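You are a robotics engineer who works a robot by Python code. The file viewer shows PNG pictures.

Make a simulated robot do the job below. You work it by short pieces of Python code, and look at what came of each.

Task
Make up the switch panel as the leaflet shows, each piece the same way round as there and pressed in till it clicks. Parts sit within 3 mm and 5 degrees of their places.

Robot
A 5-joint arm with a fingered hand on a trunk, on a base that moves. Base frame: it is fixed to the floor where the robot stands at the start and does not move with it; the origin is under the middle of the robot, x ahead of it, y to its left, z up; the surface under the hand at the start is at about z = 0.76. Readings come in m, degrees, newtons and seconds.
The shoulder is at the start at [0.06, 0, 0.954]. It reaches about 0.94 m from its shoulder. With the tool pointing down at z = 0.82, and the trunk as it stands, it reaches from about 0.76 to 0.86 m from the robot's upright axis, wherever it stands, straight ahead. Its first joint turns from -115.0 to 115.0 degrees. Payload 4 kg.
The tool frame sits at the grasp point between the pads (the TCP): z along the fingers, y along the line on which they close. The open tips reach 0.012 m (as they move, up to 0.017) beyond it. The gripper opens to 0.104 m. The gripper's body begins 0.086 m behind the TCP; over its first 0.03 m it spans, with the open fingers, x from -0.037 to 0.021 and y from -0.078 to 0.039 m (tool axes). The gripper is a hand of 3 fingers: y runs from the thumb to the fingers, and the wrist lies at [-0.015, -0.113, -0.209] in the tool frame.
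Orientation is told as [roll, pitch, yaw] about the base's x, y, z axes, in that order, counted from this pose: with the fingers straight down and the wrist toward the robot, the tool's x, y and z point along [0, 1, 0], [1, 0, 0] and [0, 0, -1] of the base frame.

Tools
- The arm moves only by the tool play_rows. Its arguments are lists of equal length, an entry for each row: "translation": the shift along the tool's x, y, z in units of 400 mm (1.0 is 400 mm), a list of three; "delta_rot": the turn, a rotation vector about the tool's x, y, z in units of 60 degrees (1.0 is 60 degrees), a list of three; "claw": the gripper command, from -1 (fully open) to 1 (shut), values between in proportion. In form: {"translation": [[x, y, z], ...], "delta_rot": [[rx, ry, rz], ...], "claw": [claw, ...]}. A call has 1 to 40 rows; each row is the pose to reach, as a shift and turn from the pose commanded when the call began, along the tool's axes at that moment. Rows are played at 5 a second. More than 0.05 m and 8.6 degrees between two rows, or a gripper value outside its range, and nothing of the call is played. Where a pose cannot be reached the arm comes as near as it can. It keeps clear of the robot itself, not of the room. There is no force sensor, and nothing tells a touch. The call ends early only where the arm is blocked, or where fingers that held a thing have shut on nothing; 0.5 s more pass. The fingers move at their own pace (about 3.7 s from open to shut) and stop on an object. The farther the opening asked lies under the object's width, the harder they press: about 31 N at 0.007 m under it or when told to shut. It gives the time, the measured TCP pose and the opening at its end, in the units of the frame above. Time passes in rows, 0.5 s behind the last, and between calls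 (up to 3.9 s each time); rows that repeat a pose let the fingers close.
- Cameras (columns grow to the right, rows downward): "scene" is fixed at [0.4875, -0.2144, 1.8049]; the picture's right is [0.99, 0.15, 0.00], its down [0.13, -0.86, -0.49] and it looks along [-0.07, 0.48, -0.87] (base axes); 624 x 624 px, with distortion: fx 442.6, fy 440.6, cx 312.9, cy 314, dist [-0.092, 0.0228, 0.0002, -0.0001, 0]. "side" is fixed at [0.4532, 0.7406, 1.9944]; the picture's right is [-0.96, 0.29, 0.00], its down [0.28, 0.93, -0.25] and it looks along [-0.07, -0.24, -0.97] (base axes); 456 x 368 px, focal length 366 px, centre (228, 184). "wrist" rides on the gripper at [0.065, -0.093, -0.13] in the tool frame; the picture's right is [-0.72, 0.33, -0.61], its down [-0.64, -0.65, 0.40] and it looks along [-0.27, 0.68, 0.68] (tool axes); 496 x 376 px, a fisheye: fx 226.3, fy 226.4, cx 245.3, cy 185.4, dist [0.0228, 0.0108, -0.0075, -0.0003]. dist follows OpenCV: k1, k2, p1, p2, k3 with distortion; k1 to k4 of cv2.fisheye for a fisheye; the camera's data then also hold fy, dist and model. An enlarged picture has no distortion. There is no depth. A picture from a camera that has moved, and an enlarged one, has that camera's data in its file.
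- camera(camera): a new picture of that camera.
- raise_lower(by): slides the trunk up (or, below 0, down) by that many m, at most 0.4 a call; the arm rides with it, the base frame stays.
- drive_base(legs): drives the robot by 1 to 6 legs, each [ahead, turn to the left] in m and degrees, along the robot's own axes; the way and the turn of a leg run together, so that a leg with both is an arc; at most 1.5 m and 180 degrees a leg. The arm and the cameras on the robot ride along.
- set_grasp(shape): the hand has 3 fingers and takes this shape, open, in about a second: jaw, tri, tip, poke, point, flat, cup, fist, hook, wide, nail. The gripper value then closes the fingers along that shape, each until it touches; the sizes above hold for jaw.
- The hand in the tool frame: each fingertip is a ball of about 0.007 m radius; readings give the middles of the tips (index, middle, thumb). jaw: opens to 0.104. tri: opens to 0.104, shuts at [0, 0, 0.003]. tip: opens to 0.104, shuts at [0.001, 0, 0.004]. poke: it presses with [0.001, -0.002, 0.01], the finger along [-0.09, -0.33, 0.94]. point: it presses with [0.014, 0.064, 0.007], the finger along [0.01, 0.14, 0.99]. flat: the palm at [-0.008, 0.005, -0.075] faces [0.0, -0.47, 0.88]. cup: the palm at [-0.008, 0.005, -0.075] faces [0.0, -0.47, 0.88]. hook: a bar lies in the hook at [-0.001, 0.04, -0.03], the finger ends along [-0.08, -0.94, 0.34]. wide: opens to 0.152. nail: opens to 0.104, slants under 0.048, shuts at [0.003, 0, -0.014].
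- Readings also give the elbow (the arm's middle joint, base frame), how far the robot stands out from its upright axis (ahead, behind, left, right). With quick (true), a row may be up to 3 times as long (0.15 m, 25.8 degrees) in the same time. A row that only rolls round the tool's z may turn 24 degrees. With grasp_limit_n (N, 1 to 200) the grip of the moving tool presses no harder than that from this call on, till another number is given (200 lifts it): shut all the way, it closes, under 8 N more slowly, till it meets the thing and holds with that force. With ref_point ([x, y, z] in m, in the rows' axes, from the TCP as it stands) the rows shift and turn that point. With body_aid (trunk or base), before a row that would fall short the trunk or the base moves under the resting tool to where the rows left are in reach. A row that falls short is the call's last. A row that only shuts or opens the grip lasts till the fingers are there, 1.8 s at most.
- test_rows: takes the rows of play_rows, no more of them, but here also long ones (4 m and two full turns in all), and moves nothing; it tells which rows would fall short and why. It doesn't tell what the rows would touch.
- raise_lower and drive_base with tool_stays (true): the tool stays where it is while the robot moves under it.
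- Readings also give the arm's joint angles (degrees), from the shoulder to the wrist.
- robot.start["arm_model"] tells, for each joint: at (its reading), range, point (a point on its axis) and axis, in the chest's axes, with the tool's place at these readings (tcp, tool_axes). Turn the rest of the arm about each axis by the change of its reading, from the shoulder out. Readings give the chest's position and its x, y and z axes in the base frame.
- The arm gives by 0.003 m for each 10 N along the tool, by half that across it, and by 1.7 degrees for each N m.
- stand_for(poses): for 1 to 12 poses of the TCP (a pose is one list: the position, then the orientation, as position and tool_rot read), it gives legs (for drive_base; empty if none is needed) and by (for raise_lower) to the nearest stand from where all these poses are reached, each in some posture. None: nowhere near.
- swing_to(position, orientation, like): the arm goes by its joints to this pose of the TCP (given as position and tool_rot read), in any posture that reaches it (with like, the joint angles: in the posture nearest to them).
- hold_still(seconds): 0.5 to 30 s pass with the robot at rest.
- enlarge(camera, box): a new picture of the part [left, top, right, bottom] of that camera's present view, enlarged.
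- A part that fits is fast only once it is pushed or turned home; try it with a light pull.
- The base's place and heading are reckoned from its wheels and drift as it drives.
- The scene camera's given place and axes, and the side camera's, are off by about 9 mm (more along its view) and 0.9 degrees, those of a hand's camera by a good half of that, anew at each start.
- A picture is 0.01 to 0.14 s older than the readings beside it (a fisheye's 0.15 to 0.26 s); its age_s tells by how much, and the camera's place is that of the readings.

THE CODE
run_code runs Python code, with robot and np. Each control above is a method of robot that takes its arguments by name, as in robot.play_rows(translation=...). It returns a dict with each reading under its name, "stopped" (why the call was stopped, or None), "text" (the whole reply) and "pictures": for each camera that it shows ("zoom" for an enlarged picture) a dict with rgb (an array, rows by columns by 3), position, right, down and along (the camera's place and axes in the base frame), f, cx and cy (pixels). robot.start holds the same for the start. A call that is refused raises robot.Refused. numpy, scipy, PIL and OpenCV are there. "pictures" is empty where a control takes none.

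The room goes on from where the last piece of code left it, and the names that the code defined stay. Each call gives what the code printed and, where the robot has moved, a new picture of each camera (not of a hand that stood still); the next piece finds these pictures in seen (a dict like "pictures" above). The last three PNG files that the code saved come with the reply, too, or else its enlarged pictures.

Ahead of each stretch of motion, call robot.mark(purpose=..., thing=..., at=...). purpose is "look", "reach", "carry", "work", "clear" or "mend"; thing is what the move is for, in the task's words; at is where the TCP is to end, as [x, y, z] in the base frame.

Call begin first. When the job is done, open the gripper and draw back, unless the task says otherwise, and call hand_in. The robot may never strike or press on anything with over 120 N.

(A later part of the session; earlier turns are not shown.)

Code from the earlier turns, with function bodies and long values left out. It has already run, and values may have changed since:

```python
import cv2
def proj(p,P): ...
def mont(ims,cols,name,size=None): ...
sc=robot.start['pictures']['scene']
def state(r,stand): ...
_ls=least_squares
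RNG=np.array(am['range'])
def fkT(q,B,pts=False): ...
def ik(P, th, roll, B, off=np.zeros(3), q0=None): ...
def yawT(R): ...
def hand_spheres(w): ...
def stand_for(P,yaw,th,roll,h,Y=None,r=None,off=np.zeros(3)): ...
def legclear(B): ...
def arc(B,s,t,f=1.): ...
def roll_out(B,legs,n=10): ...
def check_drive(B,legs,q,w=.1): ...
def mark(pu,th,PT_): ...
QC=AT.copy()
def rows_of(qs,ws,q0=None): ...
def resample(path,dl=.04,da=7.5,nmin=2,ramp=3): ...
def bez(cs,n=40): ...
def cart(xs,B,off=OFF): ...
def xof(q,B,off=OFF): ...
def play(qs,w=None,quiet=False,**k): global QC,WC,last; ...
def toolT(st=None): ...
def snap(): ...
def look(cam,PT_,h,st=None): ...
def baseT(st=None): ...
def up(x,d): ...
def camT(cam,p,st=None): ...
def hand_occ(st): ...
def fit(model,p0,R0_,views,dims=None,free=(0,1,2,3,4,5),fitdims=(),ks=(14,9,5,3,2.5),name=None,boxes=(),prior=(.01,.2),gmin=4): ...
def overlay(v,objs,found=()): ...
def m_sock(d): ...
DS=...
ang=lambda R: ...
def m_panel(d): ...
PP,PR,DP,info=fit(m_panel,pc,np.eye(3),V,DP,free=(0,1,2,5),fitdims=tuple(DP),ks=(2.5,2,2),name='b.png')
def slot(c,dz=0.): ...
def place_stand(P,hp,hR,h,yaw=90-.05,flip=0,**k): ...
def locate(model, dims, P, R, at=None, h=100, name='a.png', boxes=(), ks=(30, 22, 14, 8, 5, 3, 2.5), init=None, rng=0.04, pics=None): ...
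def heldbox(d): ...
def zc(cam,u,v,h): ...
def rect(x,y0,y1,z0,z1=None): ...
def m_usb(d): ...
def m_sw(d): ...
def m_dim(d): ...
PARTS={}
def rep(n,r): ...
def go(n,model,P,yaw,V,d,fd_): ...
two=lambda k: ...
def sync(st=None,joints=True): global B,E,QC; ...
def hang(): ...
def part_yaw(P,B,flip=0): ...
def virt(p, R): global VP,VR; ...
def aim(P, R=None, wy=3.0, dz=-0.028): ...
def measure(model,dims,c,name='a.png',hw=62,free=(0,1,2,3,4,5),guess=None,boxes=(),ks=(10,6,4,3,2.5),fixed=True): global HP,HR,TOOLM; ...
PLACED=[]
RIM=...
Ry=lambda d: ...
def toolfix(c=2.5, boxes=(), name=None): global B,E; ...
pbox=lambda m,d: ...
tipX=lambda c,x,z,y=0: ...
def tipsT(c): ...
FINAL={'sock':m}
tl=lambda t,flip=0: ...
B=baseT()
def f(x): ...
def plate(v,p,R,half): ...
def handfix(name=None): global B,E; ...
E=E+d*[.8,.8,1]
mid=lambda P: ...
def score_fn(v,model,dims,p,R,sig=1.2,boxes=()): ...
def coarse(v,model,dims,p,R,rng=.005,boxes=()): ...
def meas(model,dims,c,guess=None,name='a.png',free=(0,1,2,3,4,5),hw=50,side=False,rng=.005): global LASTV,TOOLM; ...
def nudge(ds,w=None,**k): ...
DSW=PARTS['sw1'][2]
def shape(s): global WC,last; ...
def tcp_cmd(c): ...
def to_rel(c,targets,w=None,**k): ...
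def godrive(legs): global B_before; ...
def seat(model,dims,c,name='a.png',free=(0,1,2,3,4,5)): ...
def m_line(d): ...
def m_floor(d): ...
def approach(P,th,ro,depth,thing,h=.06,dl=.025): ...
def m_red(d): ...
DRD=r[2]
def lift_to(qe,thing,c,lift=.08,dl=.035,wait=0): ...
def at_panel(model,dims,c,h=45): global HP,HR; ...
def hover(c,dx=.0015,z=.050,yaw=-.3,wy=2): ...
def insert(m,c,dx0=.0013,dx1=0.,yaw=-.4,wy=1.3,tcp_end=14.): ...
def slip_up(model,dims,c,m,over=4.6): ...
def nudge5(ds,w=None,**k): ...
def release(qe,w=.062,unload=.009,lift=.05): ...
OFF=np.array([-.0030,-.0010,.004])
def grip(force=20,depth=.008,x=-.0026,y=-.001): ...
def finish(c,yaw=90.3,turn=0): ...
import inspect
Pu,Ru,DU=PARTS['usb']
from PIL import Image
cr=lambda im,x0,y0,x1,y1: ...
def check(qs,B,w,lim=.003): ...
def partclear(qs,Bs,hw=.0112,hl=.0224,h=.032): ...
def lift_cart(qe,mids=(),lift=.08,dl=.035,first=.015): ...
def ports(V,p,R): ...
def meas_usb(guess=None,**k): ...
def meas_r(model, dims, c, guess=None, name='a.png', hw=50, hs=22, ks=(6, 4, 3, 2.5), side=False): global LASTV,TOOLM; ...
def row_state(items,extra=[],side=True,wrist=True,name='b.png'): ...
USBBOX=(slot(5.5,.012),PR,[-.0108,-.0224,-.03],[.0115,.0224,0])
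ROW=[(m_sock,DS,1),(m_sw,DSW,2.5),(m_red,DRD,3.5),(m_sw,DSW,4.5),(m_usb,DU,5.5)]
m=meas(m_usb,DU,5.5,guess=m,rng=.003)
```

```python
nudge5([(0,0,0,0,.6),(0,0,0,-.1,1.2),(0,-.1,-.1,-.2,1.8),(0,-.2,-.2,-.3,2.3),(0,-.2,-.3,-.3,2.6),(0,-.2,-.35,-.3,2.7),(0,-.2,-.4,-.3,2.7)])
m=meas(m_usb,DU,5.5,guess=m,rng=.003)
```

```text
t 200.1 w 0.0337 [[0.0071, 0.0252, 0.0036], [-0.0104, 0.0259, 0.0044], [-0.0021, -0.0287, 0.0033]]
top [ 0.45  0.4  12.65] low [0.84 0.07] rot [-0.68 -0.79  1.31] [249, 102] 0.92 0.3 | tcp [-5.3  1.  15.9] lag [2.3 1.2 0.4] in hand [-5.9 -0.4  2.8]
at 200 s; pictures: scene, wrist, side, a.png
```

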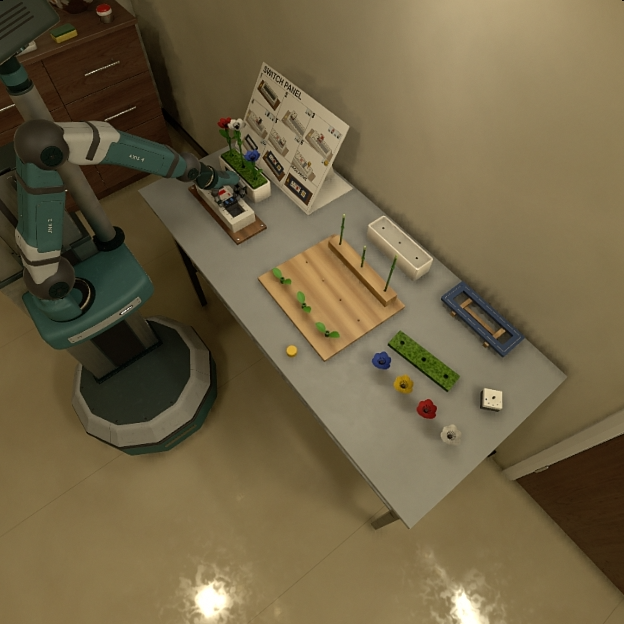

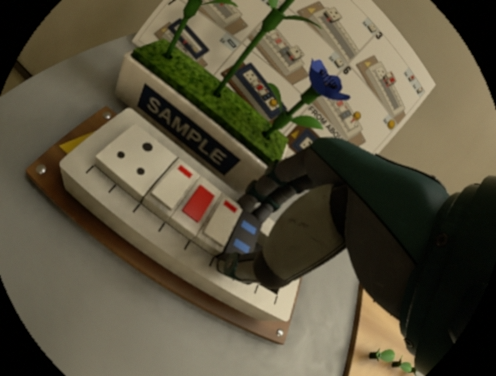

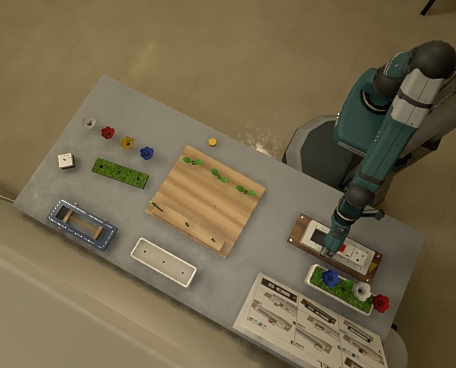

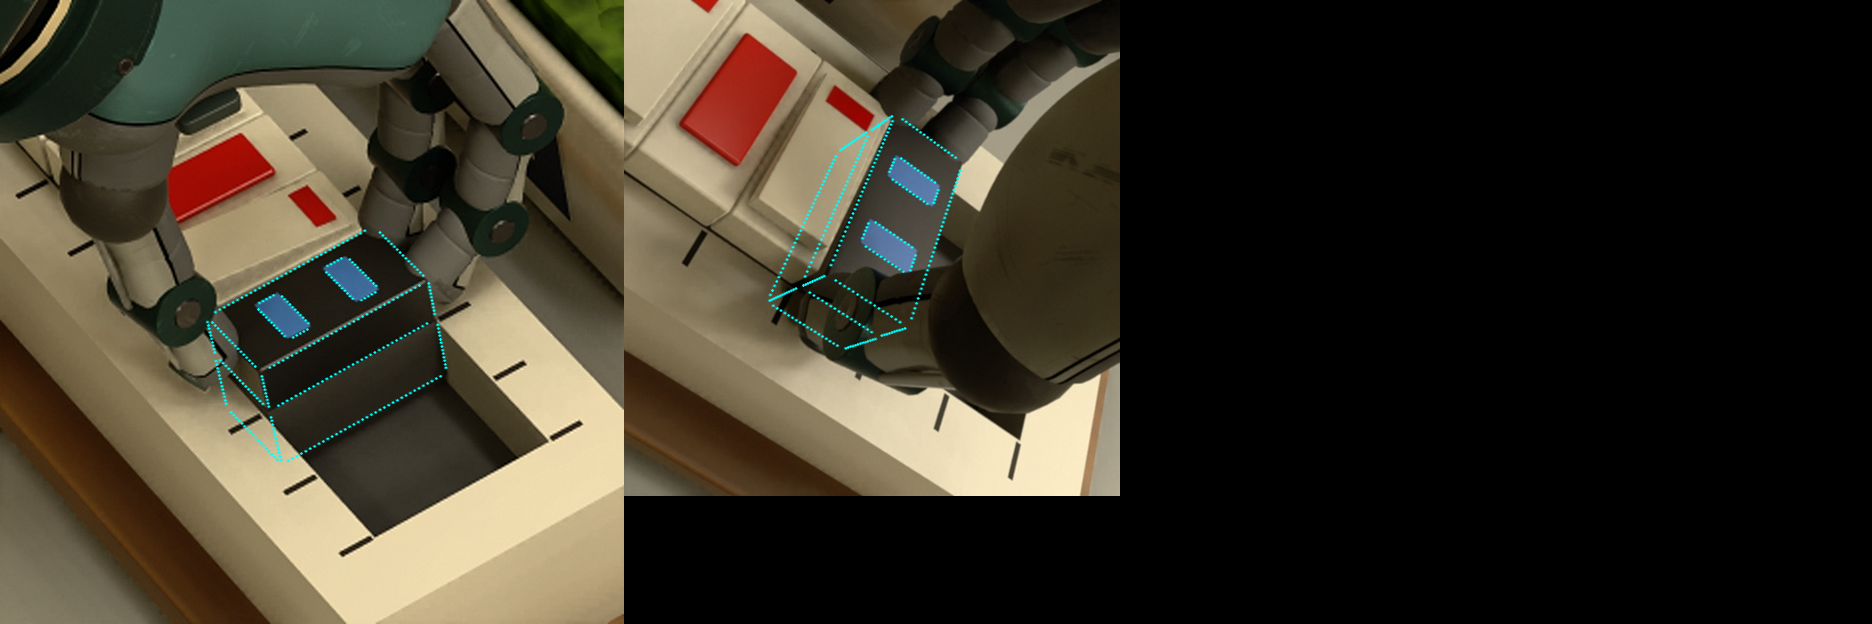

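```python
nudge5([(0,0,0,0,1),(0,0,0,0,2),(0,0,-.3,0,2.8),(.2,0,-1,0,3.2),(.5,0,-3,0,3.2),(1,0,-5.5,0,3),(1.5,0,-7.5,0,2.6),(1.8,0,-8.3,0,2.4),(1.8,0,-8.4,0,2.4)])
m=meas(m_usb,DU,5.5,guess=m,rng=.003)
```

```text
t 201.9 w 0.0343 [[0.0054, 0.0241, 0.0042], [-0.0104, 0.0259, 0.0044], [-0.0021, -0.0287, 0.0033]]
top [ 0.22  0.02 12.15] low [0.45 0.22] rot [ 0.41 -0.46  0.02] [242, 68] 0.93 0.28 | tcp [-5.4  1.  14.6] lag [0.2 1.1 7.4] in hand [-5.9 -0.7  1.9]
at 202 s; pictures: scene, wrist, side, a.png
```

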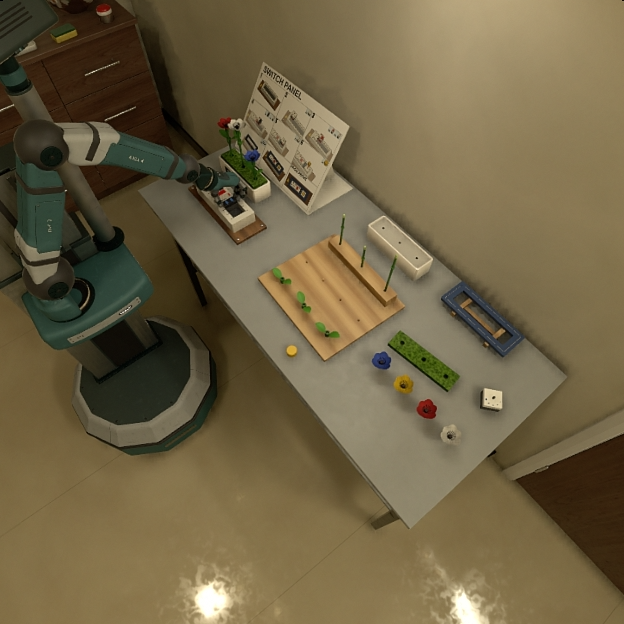

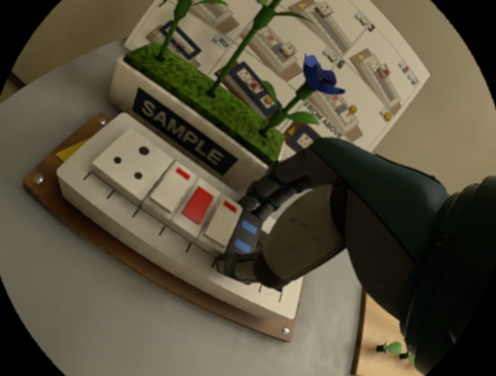

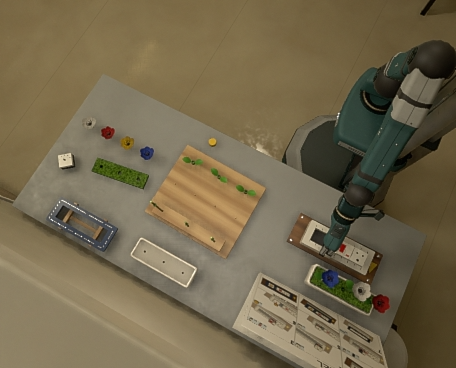

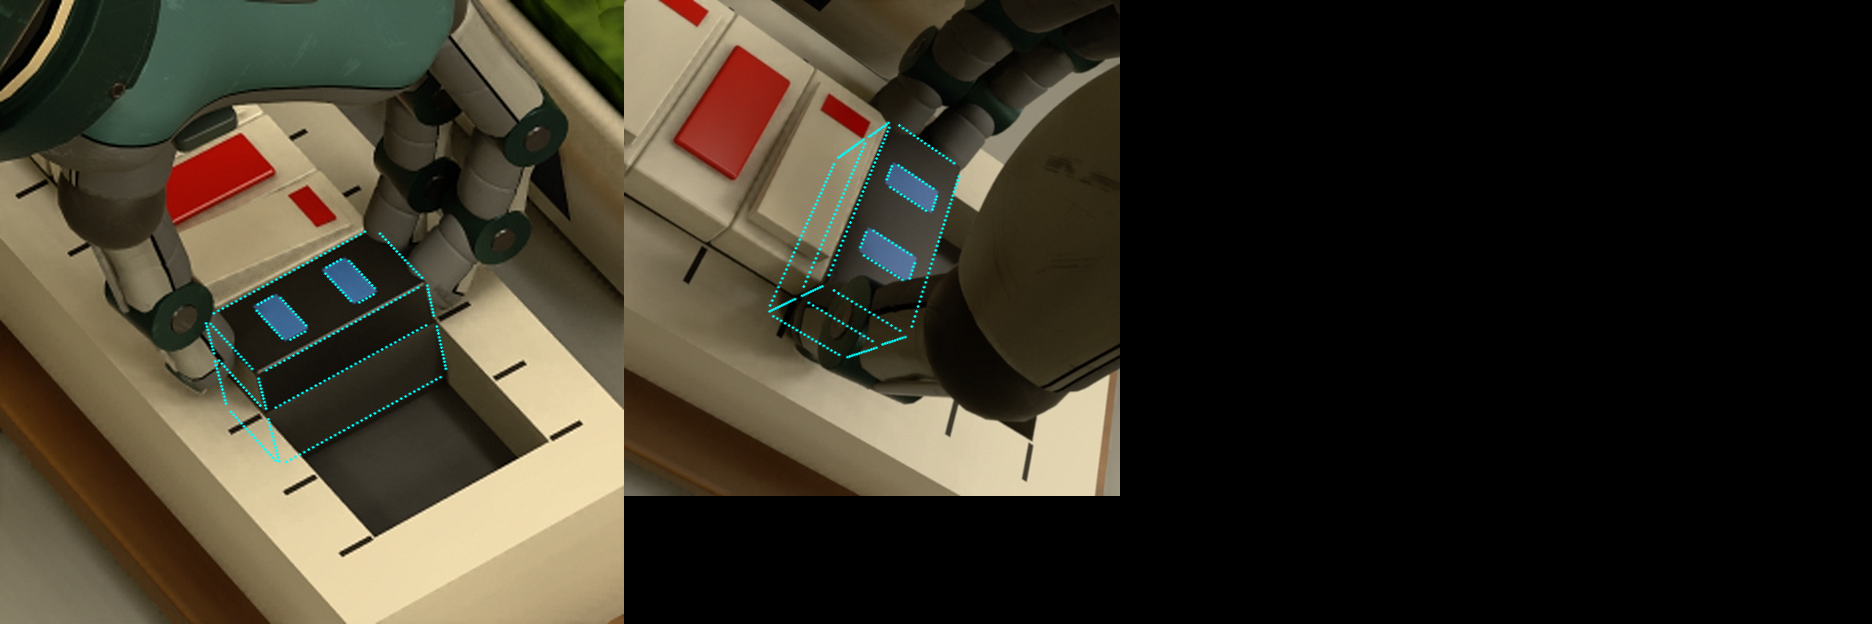

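```python
nudge5([(.4,.3,1,0,-1),(.8,.6,3,0,-2),(1,.7,6,0,-2.2),(1,.7,9,0,-2.2),(1,.7,10.6,0,-2.2),(1,.7,10.7,0,-2.2)])
m=meas(m_usb,DU,5.5,guess=m,rng=.003)
```

```text
t 203.2 w 0.034 [[0.0045, 0.0249, 0.0042], [-0.0104, 0.0259, 0.0044], [-0.0008, -0.0278, 0.0026]]
top [ 0.49 -0.04 12.19] low [ 0.41 -0.06] rot [-0.04  0.17  0.18] [240, 102] 0.91 0.27 | tcp [-4.9  0.6 15.6] lag [-0.1  0.  -2.2] in hand [-5.6 -0.4  3. ]
at 203 s; pictures: scene, wrist, side, a.png
```

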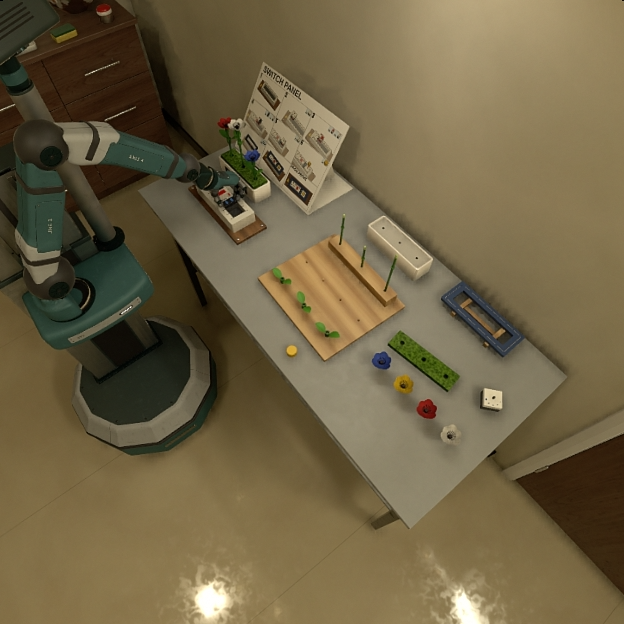

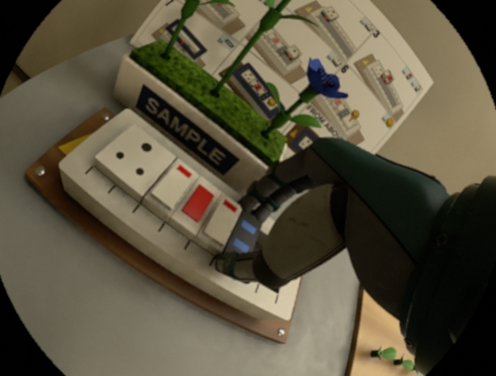

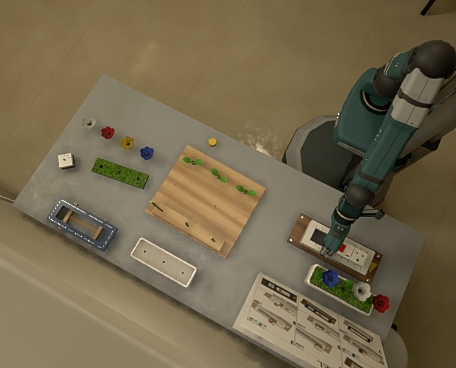

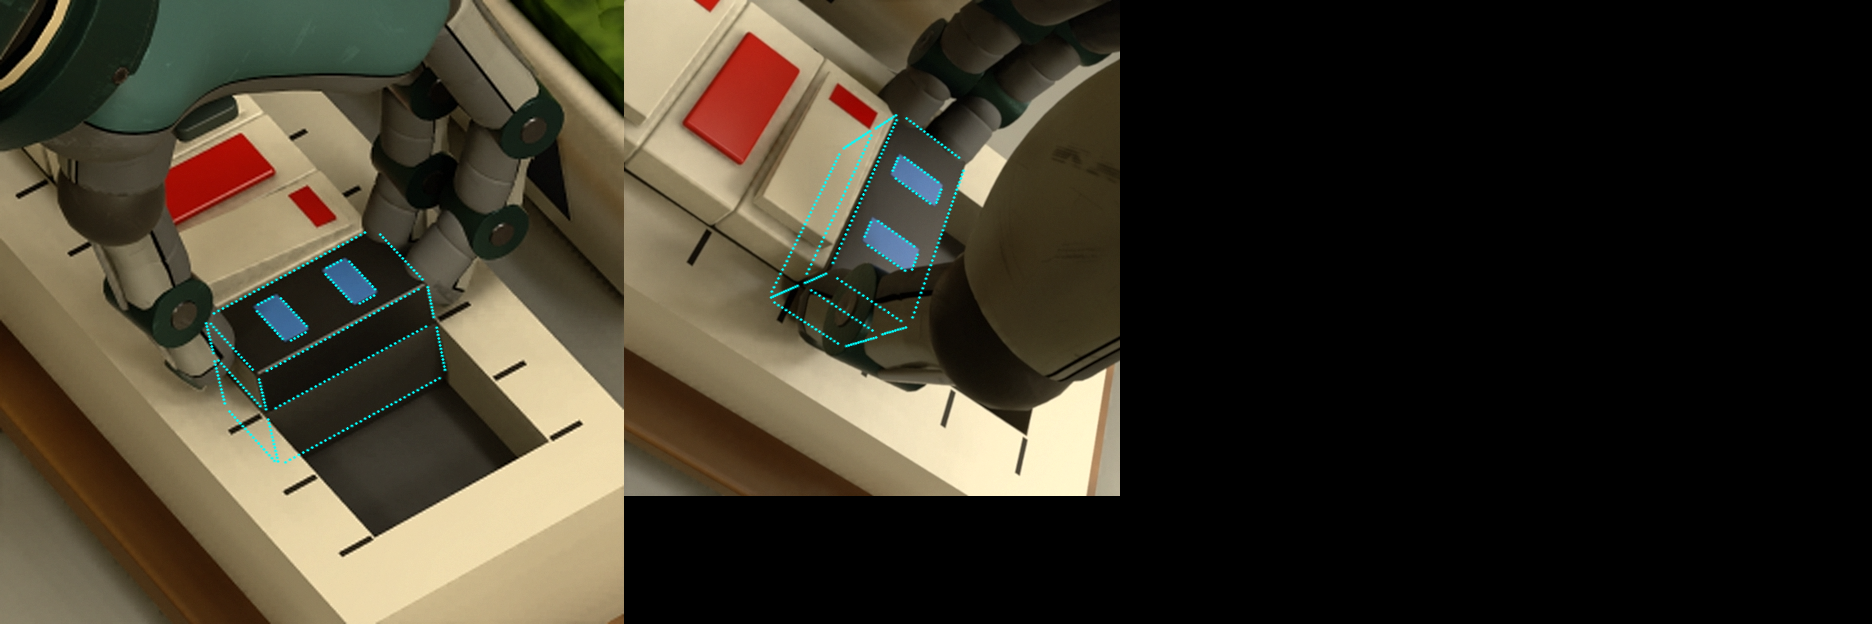

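```python
PLACED.append(USBBOX)
Pd,Rd_,DD=PARTS['dim'];print(RNG,yawT(Rd_))
for t in(7,-7):
    for fl in(1,-1):
        th,ro=tl(t,fl)
        if abs(ro)>172: continue
        print('t',t,'flip',fl,th,ro,'place',tl(t),stand_for(slot(7),90,*tl(t),0,Y=-.53,off=OFF))
        for r in(.50,.53,.555):
            for h in(50,65,80):
                G,_,az=stand_for(Pd,-49.9,th,ro,h,r=r,off=OFF);q=ik(Pd-[0,0,.01],th,ro,G,OFF);q2=ik(Pd+[0,0,.1],th,ro,G,OFF)
                print(' ',r,h,G.round(3),az,legclear(G),q[[0,1,3,5]].round(1),q2[[1,3,5]].round(1))
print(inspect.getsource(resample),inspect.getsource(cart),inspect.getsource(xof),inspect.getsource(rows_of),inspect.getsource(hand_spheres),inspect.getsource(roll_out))
```

```text
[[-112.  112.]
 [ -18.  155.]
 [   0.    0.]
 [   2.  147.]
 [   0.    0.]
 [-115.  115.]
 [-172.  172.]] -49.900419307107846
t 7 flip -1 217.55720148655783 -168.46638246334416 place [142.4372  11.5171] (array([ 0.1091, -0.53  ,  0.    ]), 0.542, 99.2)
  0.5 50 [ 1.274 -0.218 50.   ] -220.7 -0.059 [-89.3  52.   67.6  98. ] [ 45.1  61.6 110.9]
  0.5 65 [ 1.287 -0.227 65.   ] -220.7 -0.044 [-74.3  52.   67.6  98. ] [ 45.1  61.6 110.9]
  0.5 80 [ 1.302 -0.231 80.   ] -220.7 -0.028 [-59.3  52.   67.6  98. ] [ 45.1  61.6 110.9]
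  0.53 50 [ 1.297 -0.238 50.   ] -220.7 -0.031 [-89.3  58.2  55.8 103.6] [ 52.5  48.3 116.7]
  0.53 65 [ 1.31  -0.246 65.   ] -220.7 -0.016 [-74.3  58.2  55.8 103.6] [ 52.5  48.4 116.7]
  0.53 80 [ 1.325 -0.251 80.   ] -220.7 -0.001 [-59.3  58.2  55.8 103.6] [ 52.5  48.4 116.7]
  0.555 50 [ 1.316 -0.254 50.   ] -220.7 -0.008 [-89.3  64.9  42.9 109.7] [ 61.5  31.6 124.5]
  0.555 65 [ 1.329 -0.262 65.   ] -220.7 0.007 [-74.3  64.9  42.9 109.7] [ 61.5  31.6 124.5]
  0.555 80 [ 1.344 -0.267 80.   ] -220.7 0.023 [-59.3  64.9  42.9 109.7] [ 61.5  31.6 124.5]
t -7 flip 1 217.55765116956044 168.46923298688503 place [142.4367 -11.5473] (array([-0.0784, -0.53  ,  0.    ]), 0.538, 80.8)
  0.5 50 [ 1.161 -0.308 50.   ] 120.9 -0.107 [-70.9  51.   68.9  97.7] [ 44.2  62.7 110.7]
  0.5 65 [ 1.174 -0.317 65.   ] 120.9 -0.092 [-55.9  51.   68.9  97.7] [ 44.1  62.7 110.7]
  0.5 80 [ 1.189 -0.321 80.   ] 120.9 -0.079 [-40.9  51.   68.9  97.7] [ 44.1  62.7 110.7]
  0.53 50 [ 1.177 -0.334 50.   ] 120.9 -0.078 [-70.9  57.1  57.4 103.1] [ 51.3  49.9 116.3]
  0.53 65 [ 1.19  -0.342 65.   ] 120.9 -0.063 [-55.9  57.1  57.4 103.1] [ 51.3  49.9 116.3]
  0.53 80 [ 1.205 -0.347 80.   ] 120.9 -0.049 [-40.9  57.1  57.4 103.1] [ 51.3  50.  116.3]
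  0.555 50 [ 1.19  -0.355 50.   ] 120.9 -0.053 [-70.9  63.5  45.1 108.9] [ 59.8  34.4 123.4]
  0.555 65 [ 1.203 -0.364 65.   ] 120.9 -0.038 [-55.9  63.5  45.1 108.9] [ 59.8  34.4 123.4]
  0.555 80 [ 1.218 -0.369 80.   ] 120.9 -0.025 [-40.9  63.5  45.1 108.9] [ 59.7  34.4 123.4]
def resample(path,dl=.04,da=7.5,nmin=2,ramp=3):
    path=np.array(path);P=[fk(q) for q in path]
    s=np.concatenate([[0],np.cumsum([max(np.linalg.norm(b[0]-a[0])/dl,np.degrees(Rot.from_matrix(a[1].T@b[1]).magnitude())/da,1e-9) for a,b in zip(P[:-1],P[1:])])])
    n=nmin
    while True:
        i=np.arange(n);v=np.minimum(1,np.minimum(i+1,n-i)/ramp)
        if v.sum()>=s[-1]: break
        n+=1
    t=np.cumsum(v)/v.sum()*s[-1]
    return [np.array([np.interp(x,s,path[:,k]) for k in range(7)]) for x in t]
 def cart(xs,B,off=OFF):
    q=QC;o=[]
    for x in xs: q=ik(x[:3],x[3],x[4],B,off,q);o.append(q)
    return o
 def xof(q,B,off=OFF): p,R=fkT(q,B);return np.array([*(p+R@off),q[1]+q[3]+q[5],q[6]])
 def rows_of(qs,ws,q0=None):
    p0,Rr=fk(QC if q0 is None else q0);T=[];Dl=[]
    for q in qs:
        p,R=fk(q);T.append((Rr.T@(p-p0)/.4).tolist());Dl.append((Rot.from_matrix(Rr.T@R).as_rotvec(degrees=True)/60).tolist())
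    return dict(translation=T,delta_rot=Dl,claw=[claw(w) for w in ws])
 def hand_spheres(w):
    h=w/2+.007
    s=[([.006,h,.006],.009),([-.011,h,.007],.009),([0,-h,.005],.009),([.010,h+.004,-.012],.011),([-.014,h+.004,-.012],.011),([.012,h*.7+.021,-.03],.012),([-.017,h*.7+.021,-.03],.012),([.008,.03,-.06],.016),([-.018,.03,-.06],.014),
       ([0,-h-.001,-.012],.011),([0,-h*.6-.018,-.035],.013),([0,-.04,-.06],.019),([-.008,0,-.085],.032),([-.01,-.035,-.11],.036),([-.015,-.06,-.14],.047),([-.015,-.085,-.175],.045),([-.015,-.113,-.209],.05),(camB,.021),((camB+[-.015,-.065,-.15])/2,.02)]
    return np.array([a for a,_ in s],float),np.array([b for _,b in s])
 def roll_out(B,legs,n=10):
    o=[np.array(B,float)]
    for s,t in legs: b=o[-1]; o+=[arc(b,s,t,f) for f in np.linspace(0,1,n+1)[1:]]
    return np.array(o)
at 203 s; pictures: none, as the robot has not moved
```

```python
locate(m_panel,DP,PP,PR,at=slot(4),h=95,boxes=PLACED,name=None,rng=.006);Bn=baseT();print(Bn,B)
thf,rof=tl(7,-1)
G,_,az=stand_for(Pd,-49.9,thf,rof,110,r=.555,off=OFF);Gs=arc(G,-.05,0);print(G,Gs,legclear(G))
u=np.array([np.cos(np.radians(az)),np.sin(np.radians(az)),0])
qe=ik(Pd+[0,0,.095]-.05*u,thf,rof,G,OFF);print(qe)
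def rel_rows(mids,qe,unload,lift=.05,flip=False,dl=.04,da=7.8):
    x0=xof(QC,B,OFF);x1=up(x0,unload);xe=xof(qe,B,OFF)
    xs=np.array(bez([up(x1,.02),up(x1,lift)]+list(mids)+[xe],48))
    if flip:
        f=(np.cos(np.radians(xs[:,4]))-np.cos(np.radians(x0[4])))/(np.cos(np.radians(xe[4]))-np.cos(np.radians(x0[4])));xs[:,3]=x0[3]+f*(xe[3]-x0[3])
    return cart([x1,x1,up(x1,.0005)],B,OFF)+resample(cart(list(np.linspace(up(x1,.0005),up(x1,.02),4))[:-1]+list(xs),B,OFF),dl=dl,da=da,ramp=4)
qs=rel_rows([np.array([.1,-.1,.9,150,-25])],qe,-.0015,lift=.07,flip=True)
check(qs,B,.066);print(np.array([[*fkT(q,B)[0],*q[[0,1,3,5,6]]] for q in qs])[::2].round(3))
print(robot.test_rows(**rows_of(qs,[.066]*len(qs)))['text'])
s=_ls(lambda x:(roll_out(Bn,[[x[0],x[2]],[x[1],Gs[2]-Bn[2]-x[2]]],1)[-1]-Gs)[:2].tolist()+[roll_out(Bn,[[x[0],x[2]]],1)[-1][1]+.56],[1.2,.3,0]).x
legs=[[round(s[0],4),round(s[2],2)],[round(s[1],4),round(Gs[2]-Bn[2]-s[2],2)]];check_drive(Bn,legs,qe,.066)
print(np.array([fkT(qe,b,True)[2][5] for b in roll_out(Bn,legs)]).round(2)[8:])
```

```text
seen off by [-1.2  1.6 -0.5] -0.27 {'n': [284], 'inl': 0.99, 'med': 0.16, 'sd': [0.03, 0.05, 0.07, 0.66]}
base T [ 0.0262 -0.5306  0.3866]
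[ 0.0262 -0.5306  0.3866] [ 0.0255 -0.5315  0.3819]
[  1.375   -0.2644 110.    ] [  1.3921  -0.3114 110.    ] 0.051
[ -29.2879   46.3918    0.       60.0845    0.      111.0809 -168.4664]
26 rows; clearance {'flowers': 0.031, 'planter': 0.026} joint margin [18. 20. 23.  4.  4.]
[[   0.025    0.002    0.825  -94.011   19.498  116.189    7.806    7.13 ]
 [   0.025    0.002    0.826  -94.011   19.443  116.17     7.881    7.13 ]
 [   0.026    0.001    0.855  -93.939   16.191  115.146   12.12     6.665]
 [   0.063   -0.035    0.883  -91.036    8.143  120.198   15.237   -8.036]
 [   0.112   -0.073    0.89   -86.528    3.287  123.453   20.346  -26.248]
 [   0.163   -0.107    0.893  -81.167    1.697  123.219   28.933  -44.217]
 [   0.213   -0.138    0.894  -75.       3.133  120.132   39.766  -61.817]
 [   0.264   -0.167    0.894  -68.052    7.136  114.772   51.857  -79.266]
 [   0.316   -0.195    0.894  -60.381   13.2    107.386   64.665  -96.872]
 [   0.37    -0.223    0.894  -52.164   20.777   98.007   77.776 -114.935]
 [   0.427   -0.251    0.894  -43.673   29.399   86.547   90.741 -133.689]
 [   0.488   -0.279    0.892  -35.268   38.837   72.515  102.884 -153.325]
 [   0.526   -0.297    0.891  -30.268   45.114   62.232  109.753 -165.933]]
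every row is in reach
fingertips at the last pose, as now bent (base frame): [[0.234, 0.177, 0.887], [0.238, 0.193, 0.885], [0.286, 0.165, 0.888]]
legs [[np.float64(1.1817), np.float64(-3.63)], [np.float64(0.3665), np.float64(113.24)]] end [  1.3921  -0.3115 109.9966] leg clr 0.08 Y -0.56 -0.311 tcpY max 0.136 {}
[[ 1.59 -0.27  1.1 ]
 [ 1.71 -0.28  1.1 ]
 [ 1.83 -0.29  1.1 ]
 [ 1.8  -0.17  1.1 ]
 [ 1.75 -0.06  1.1 ]
 [ 1.68  0.04  1.1 ]
 [ 1.59  0.12  1.1 ]
 [ 1.48  0.18  1.1 ]
 [ 1.37  0.22  1.1 ]
 [ 1.25  0.24  1.1 ]
 [ 1.13  0.23  1.1 ]
 [ 1.01  0.2   1.1 ]
 [ 0.9   0.15  1.1 ]]
at 203 s; pictures: scene, wrist, side, 658_zoom.png
```

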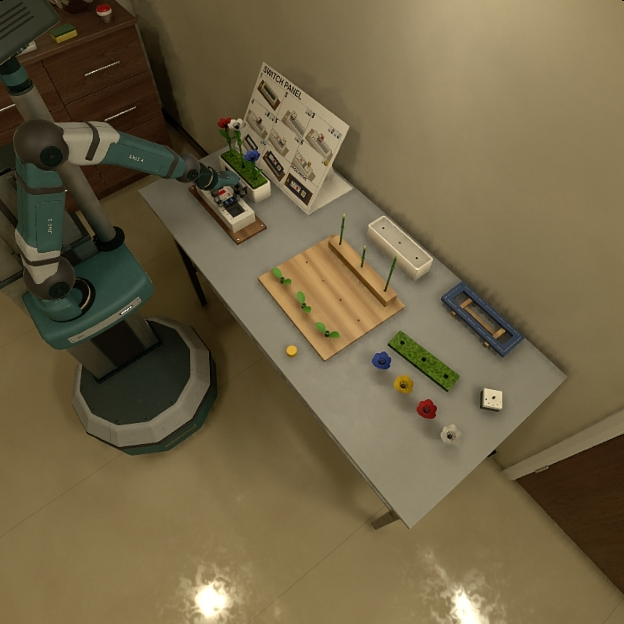

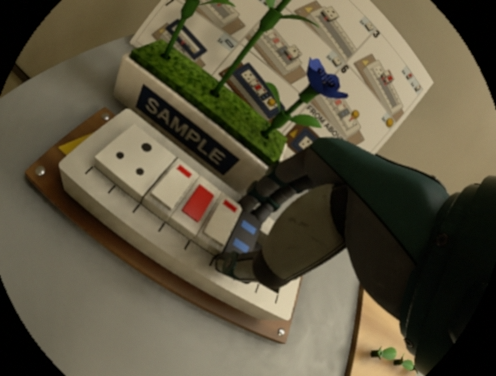

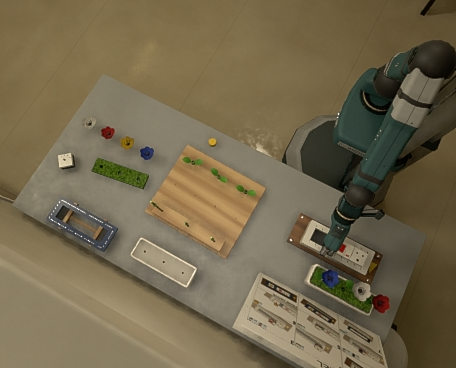

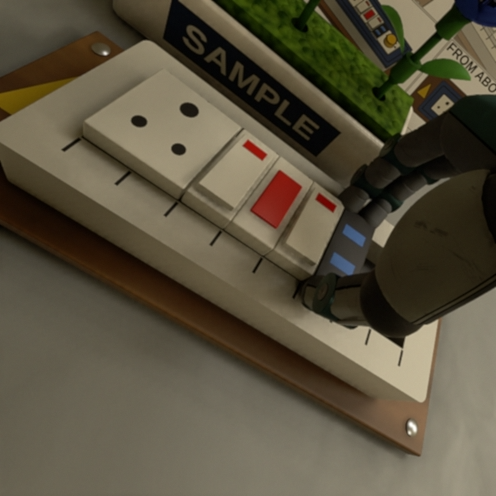

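```python
mark('clear','USB module',fkT(qe,B)[0]);play(qs,.066)
FINAL['usb']=seat(m_usb,DU,5.5)
rs=row_state(ROW,wrist=False)
full=camT('scene',dict(sc,rgb=robot.camera(camera='scene')['pictures']['scene']['rgb']))
for P_ in([1.9,-.29,0],[1.9,0,0],[1.7,.2,0],[1.9,-.6,0],[1.7,-.8,0]): print(P_,proj(full,np.array(P_,float)))
```

```text
{'stopped': None, 'time_s': 209.0, 'position': [0.2594, 0.1735, 0.8909], 'tool_rot': [7.1, 0.0, 159.9], 'gripper_width': 0.0663, 'fingertips': [[0.0056, 0.0405, 0.0051], [-0.0111, 0.0397, 0.0041], [-0.0007, -0.041, 0.0026]], 'joint angles': [-29.3, 46.7, 0.0, 59.6, 0.0, 111.3, -168.4], 'robot x, y, heading': [-0.2755, 0.3282, -40.1], 'chest position': [-0.2768, 0.329, 0.9543]}
seat 5.5 [ 0.53 -0.09 12.24] [-0.01 -0.34 -0.02] 0.86 0.24
1 top [-0.12 -0.11 12.05] rot [-0.05  0.05 -0.39] [267, 279] 0.98 0.27
2.5 top [ 0.7  -0.09 12.05] rot [-0.04  0.6  -0.84] [226, 264] 0.92 0.22
3.5 top [ 0.25 -0.11 12.03] rot [-0.03  1.85 -0.7 ] [214, 225] 0.85 0.31
4.5 top [ 0.23 -0.12 12.23] rot [ 0.22  1.48 -0.85] [227, 260] 0.83 0.39
5.5 top [ 0.49 -0.07 12.21] rot [-0.1  -0.42  0.04] [290, 259] 0.89 0.23
[1.9, -0.29, 0] [[528.5591 798.9061]]
[1.9, 0, 0] [[584.662  721.5944]]
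[1.7, 0.2, 0] [[573.4484 622.0362]]
[1.9, -0.6, 0] [[460.6268 897.7011]]
[1.7, -0.8, 0] [[360.9139 878.533 ]]
at 209 s; pictures: scene, wrist, side, a.png, b.png
```

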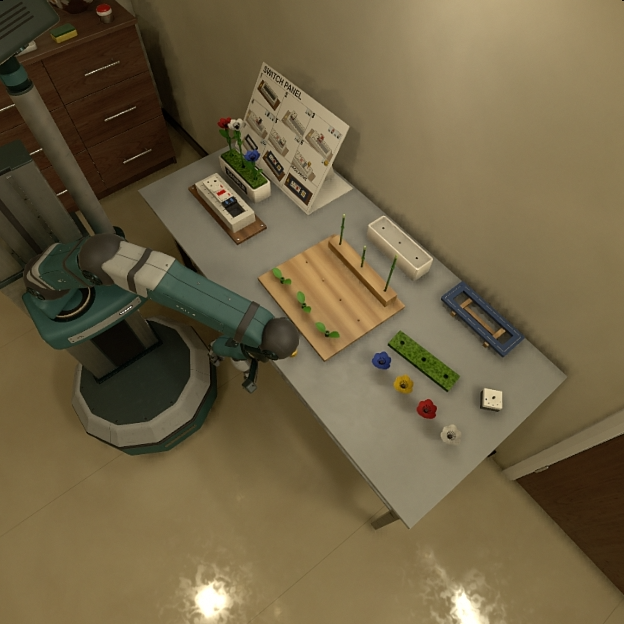

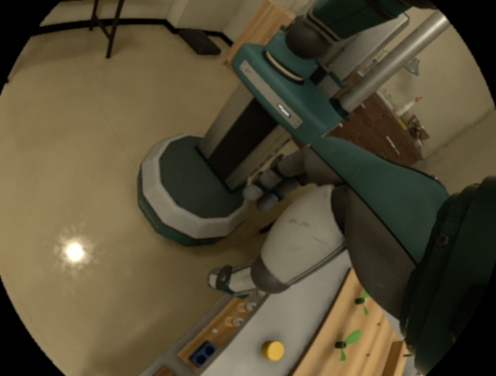

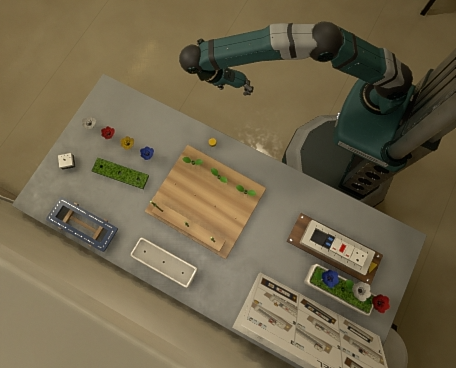

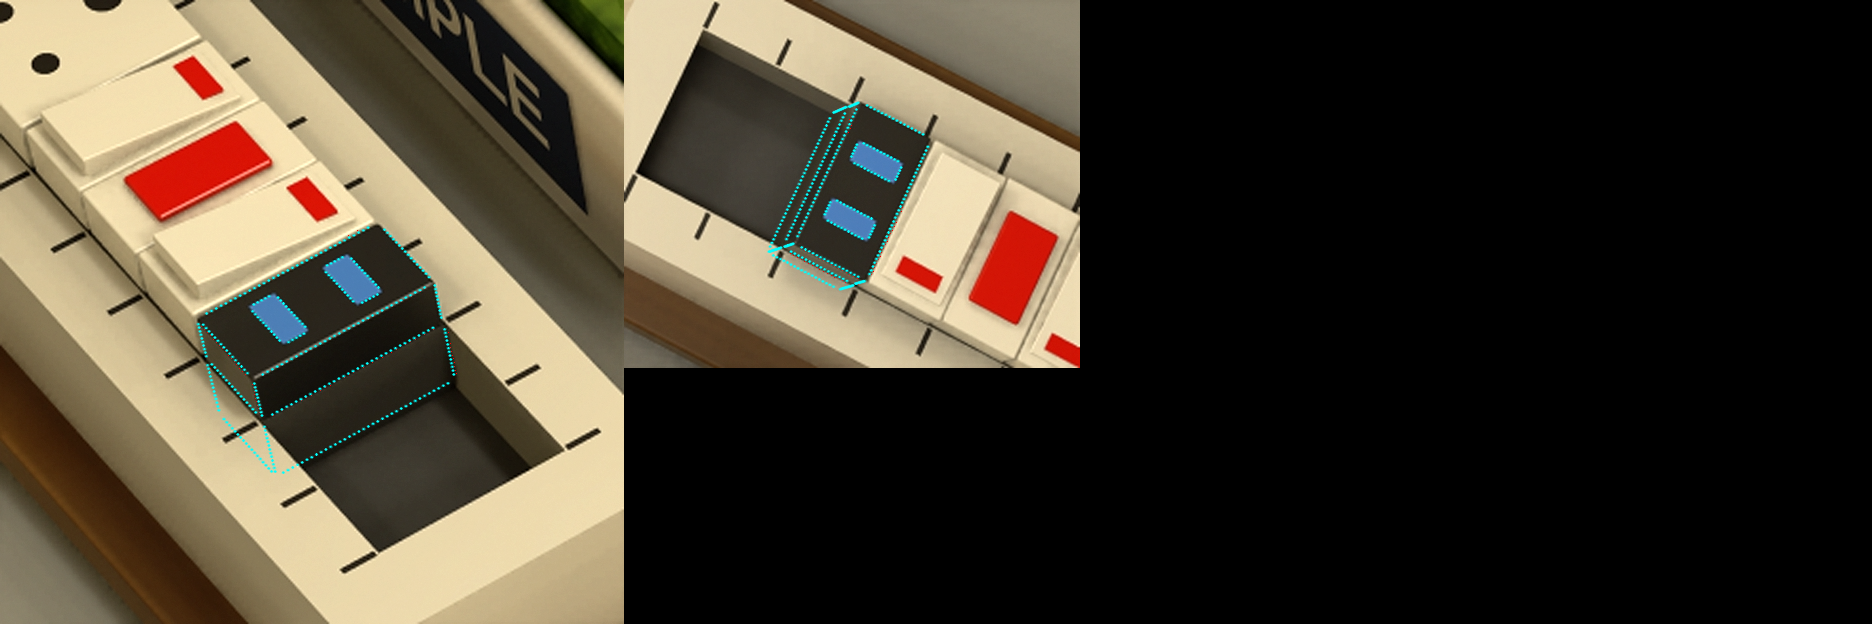

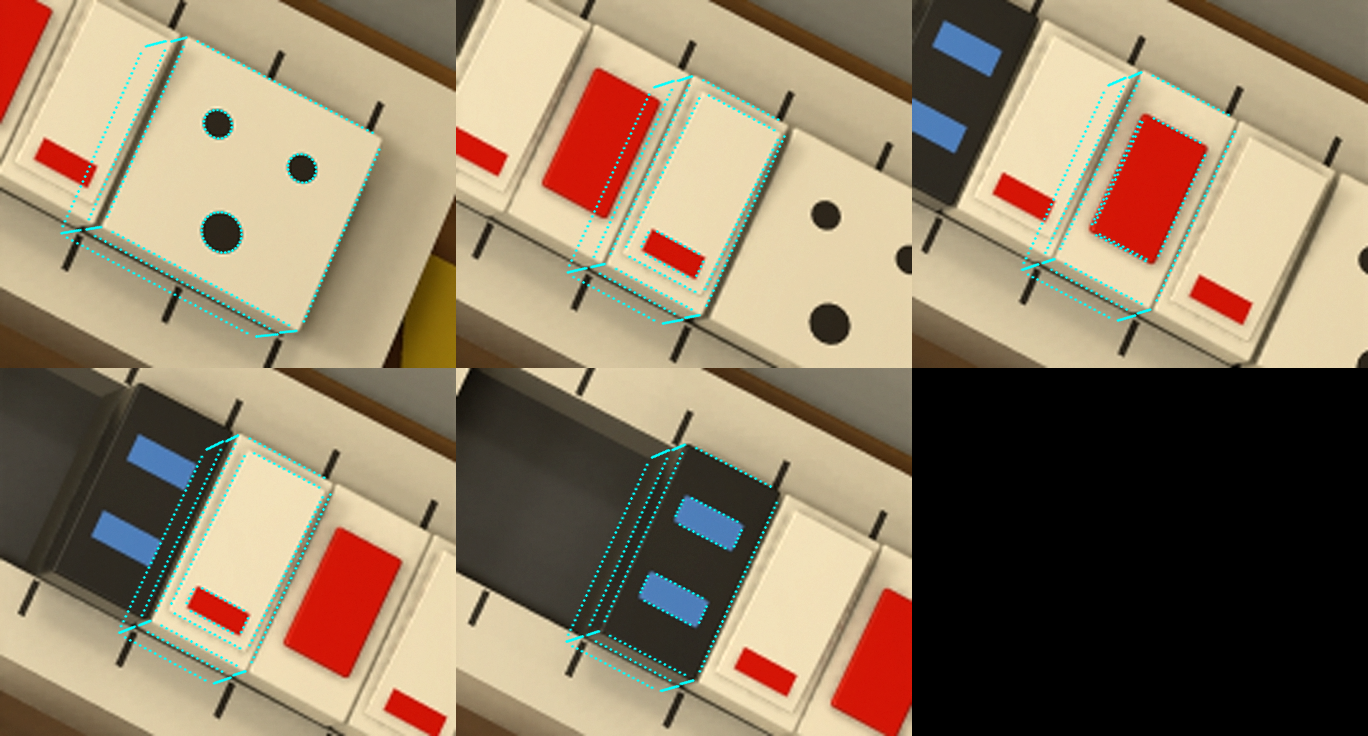

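```python
st0=state(robot.start,0);v=camT('wrist',robot.start['pictures']['wrist'],st0);im=cv2.resize(v['rgb'],None,fx=3,fy=3,interpolation=cv2.INTER_CUBIC)
for x in(1.5,1.9,2.3,2.7):
    for y in(-.9,-.6,-.3,0,.3):
        uv=proj(v,np.array([x,y,0.]))[0]*3
        if np.all(np.isfinite(uv)): cv2.circle(im,tuple(int(a) for a in uv),3,(0,255,255),-1);cv2.putText(im,f'{x},{y}',tuple(int(a) for a in uv),0,.4,(255,255,0))
Image.fromarray(im).save('a.png')
```

```text
at 209 s; pictures: a.png
```

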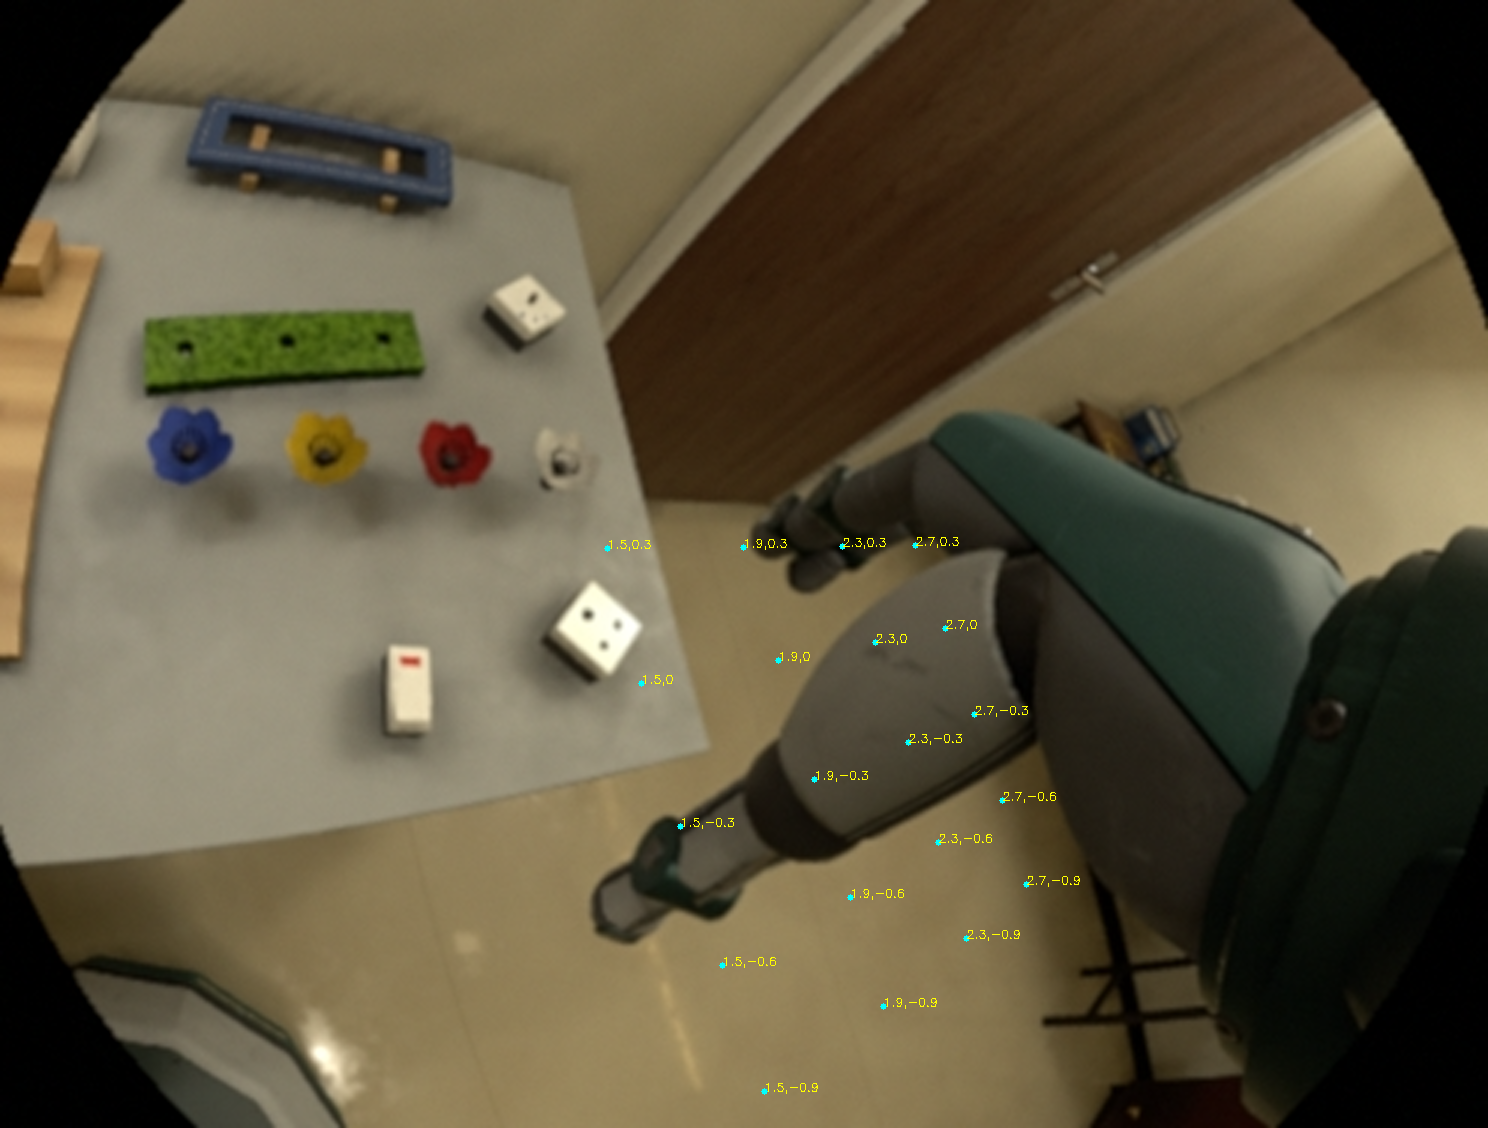

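```python
THING='dimmer';mark('reach',THING,Pd+[0,0,.1])
legs=[[float(a),float(b)] for a,b in legs];godrive(legs)
st=snap();pic=look('wrist',Pd,80,st);v=camT('wrist',pic,st);mont([overlay(v,[(m_dim,DD,Pd,Rd_)])],1,'a.png')
```

```text
{'stopped': None, 'time_s': 219.9, 'position': [0.8886, 0.1577, 0.8891], 'tool_rot': [6.9, -0.1, -90.9], 'gripper_width': 0.0663, 'fingertips': [[0.0056, 0.0405, 0.0051], [-0.0111, 0.0397, 0.0041], [-0.0007, -0.041, 0.0026]], 'joint angles': [-29.3, 46.5, 0.0, 59.9, 0.0, 111.2, -168.7], 'robot x, y, heading': [0.9142, -0.4009, 68.8], 'chest position': [0.9163, -0.3987, 0.9538]}
base T [  1.4058  -0.3083 109.2857]
at 220 s; pictures: scene, wrist, side, a.png
```

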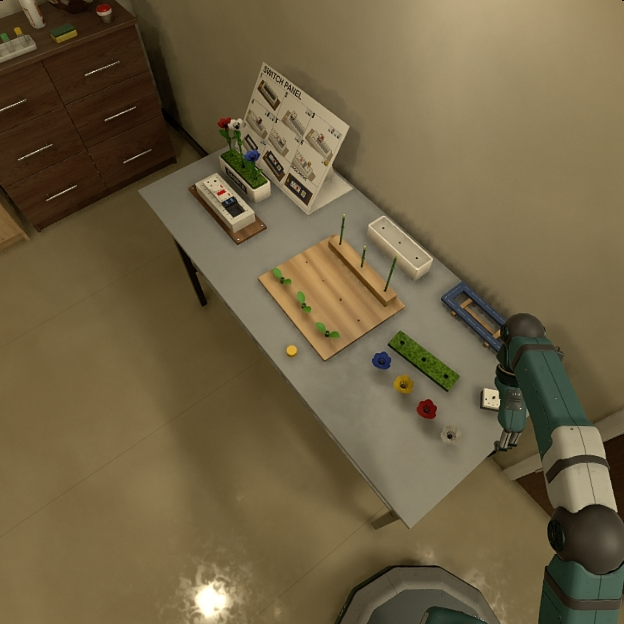

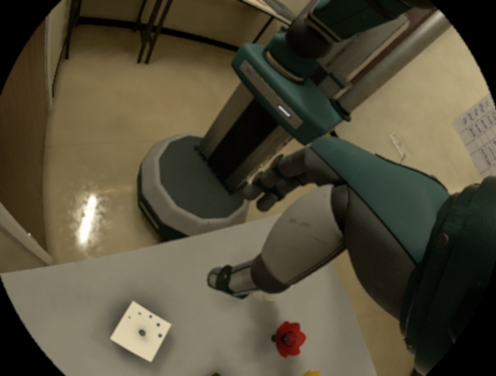

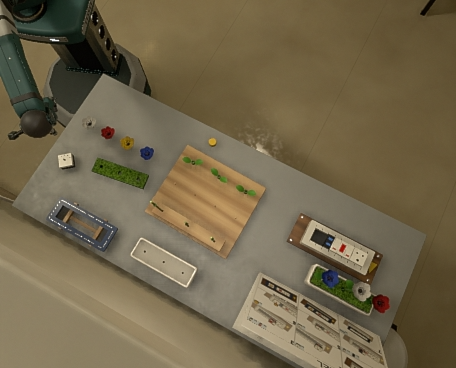

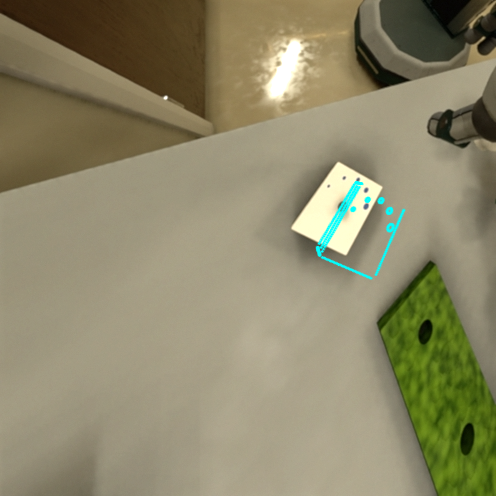

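```python
print(locate(m_dim,DD,Pd,Rd_,h=60,rng=.045));print(locate(m_dim,DD,Pd,Rd_,h=40,rng=.006));sync();print(B,E,legclear(B))
for s_ in(.02,.03,.04,.05,.06):
  for tn in(0,10,20):
    b=arc(B,s_,tn);sh=b[:2]+.06*np.array([np.cos(np.radians(b[2])),np.sin(np.radians(b[2]))]);r_=np.linalg.norm(Pd[:2]-sh)
    if r_<.575: q=ik(Pd-[0,0,.01],thf,rof,b,OFF,QC);print(s_,tn,round(r_,3),legclear(b),q[[0,1,3,5]].round(1),round(yawT(fkT(q,b)[1]),1))
    else: print(s_,tn,round(r_,3))
```

```text
seen off by [23.5 12.8 -2.6] -1.32 {'n': [245], 'inl': 0.91, 'med': 0.24, 'sd': [0.05, 0.04, 0.23, 1.84]}
base T [  1.3935  -0.3109 110.6026]
-0.002618913634060971
seen off by [ 0.   0.  -2.6] -0.03 {'n': [211], 'inl': 0.93, 'med': 0.17, 'sd': [0.04, 0.03, 0.16, 1.31]}
base T [  1.3937  -0.3108 110.6291]
-0.0026238511990351876
[  1.3937  -0.3108 110.6291] [ 0.0008 -0.0015 -0.0015] 0.085
0.02 0 0.583
0.02 10 0.578
0.02 20 0.576
0.03 0 0.574 0.065 [-27.7  72.5  28.1 116.9] -50.8
0.03 10 0.569 0.063 [-16.5  70.1  32.9 114.6] -52.0
0.03 20 0.567 0.061 [ -5.2  69.1  34.9 113.6] -53.3
0.04 0 0.565 0.058 [-28.2  68.2  36.6 112.8] -50.3
0.04 10 0.56 0.056 [-16.9  66.3  40.2 111. ] -51.7
0.04 20 0.557 0.054 [ -5.5  65.4  41.9 110.2] -53.0
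0.05 0 0.556 0.052 [-28.7  65.   42.8 109.8] -49.9
0.05 10 0.55 0.049 [-17.3  63.3  46.  108.2] -51.3
0.05 20 0.547 0.046 [ -5.8  62.5  47.6 107.5] -52.8
0.06 0 0.547 0.046 [-29.2  62.3  47.9 107.3] -49.4
0.06 10 0.541 0.042 [-17.7  60.7  51.  105.9] -50.9
0.06 20 0.538 0.038 [ -6.1  59.9  52.5 105.2] -52.5
at 220 s; pictures: a.png
```

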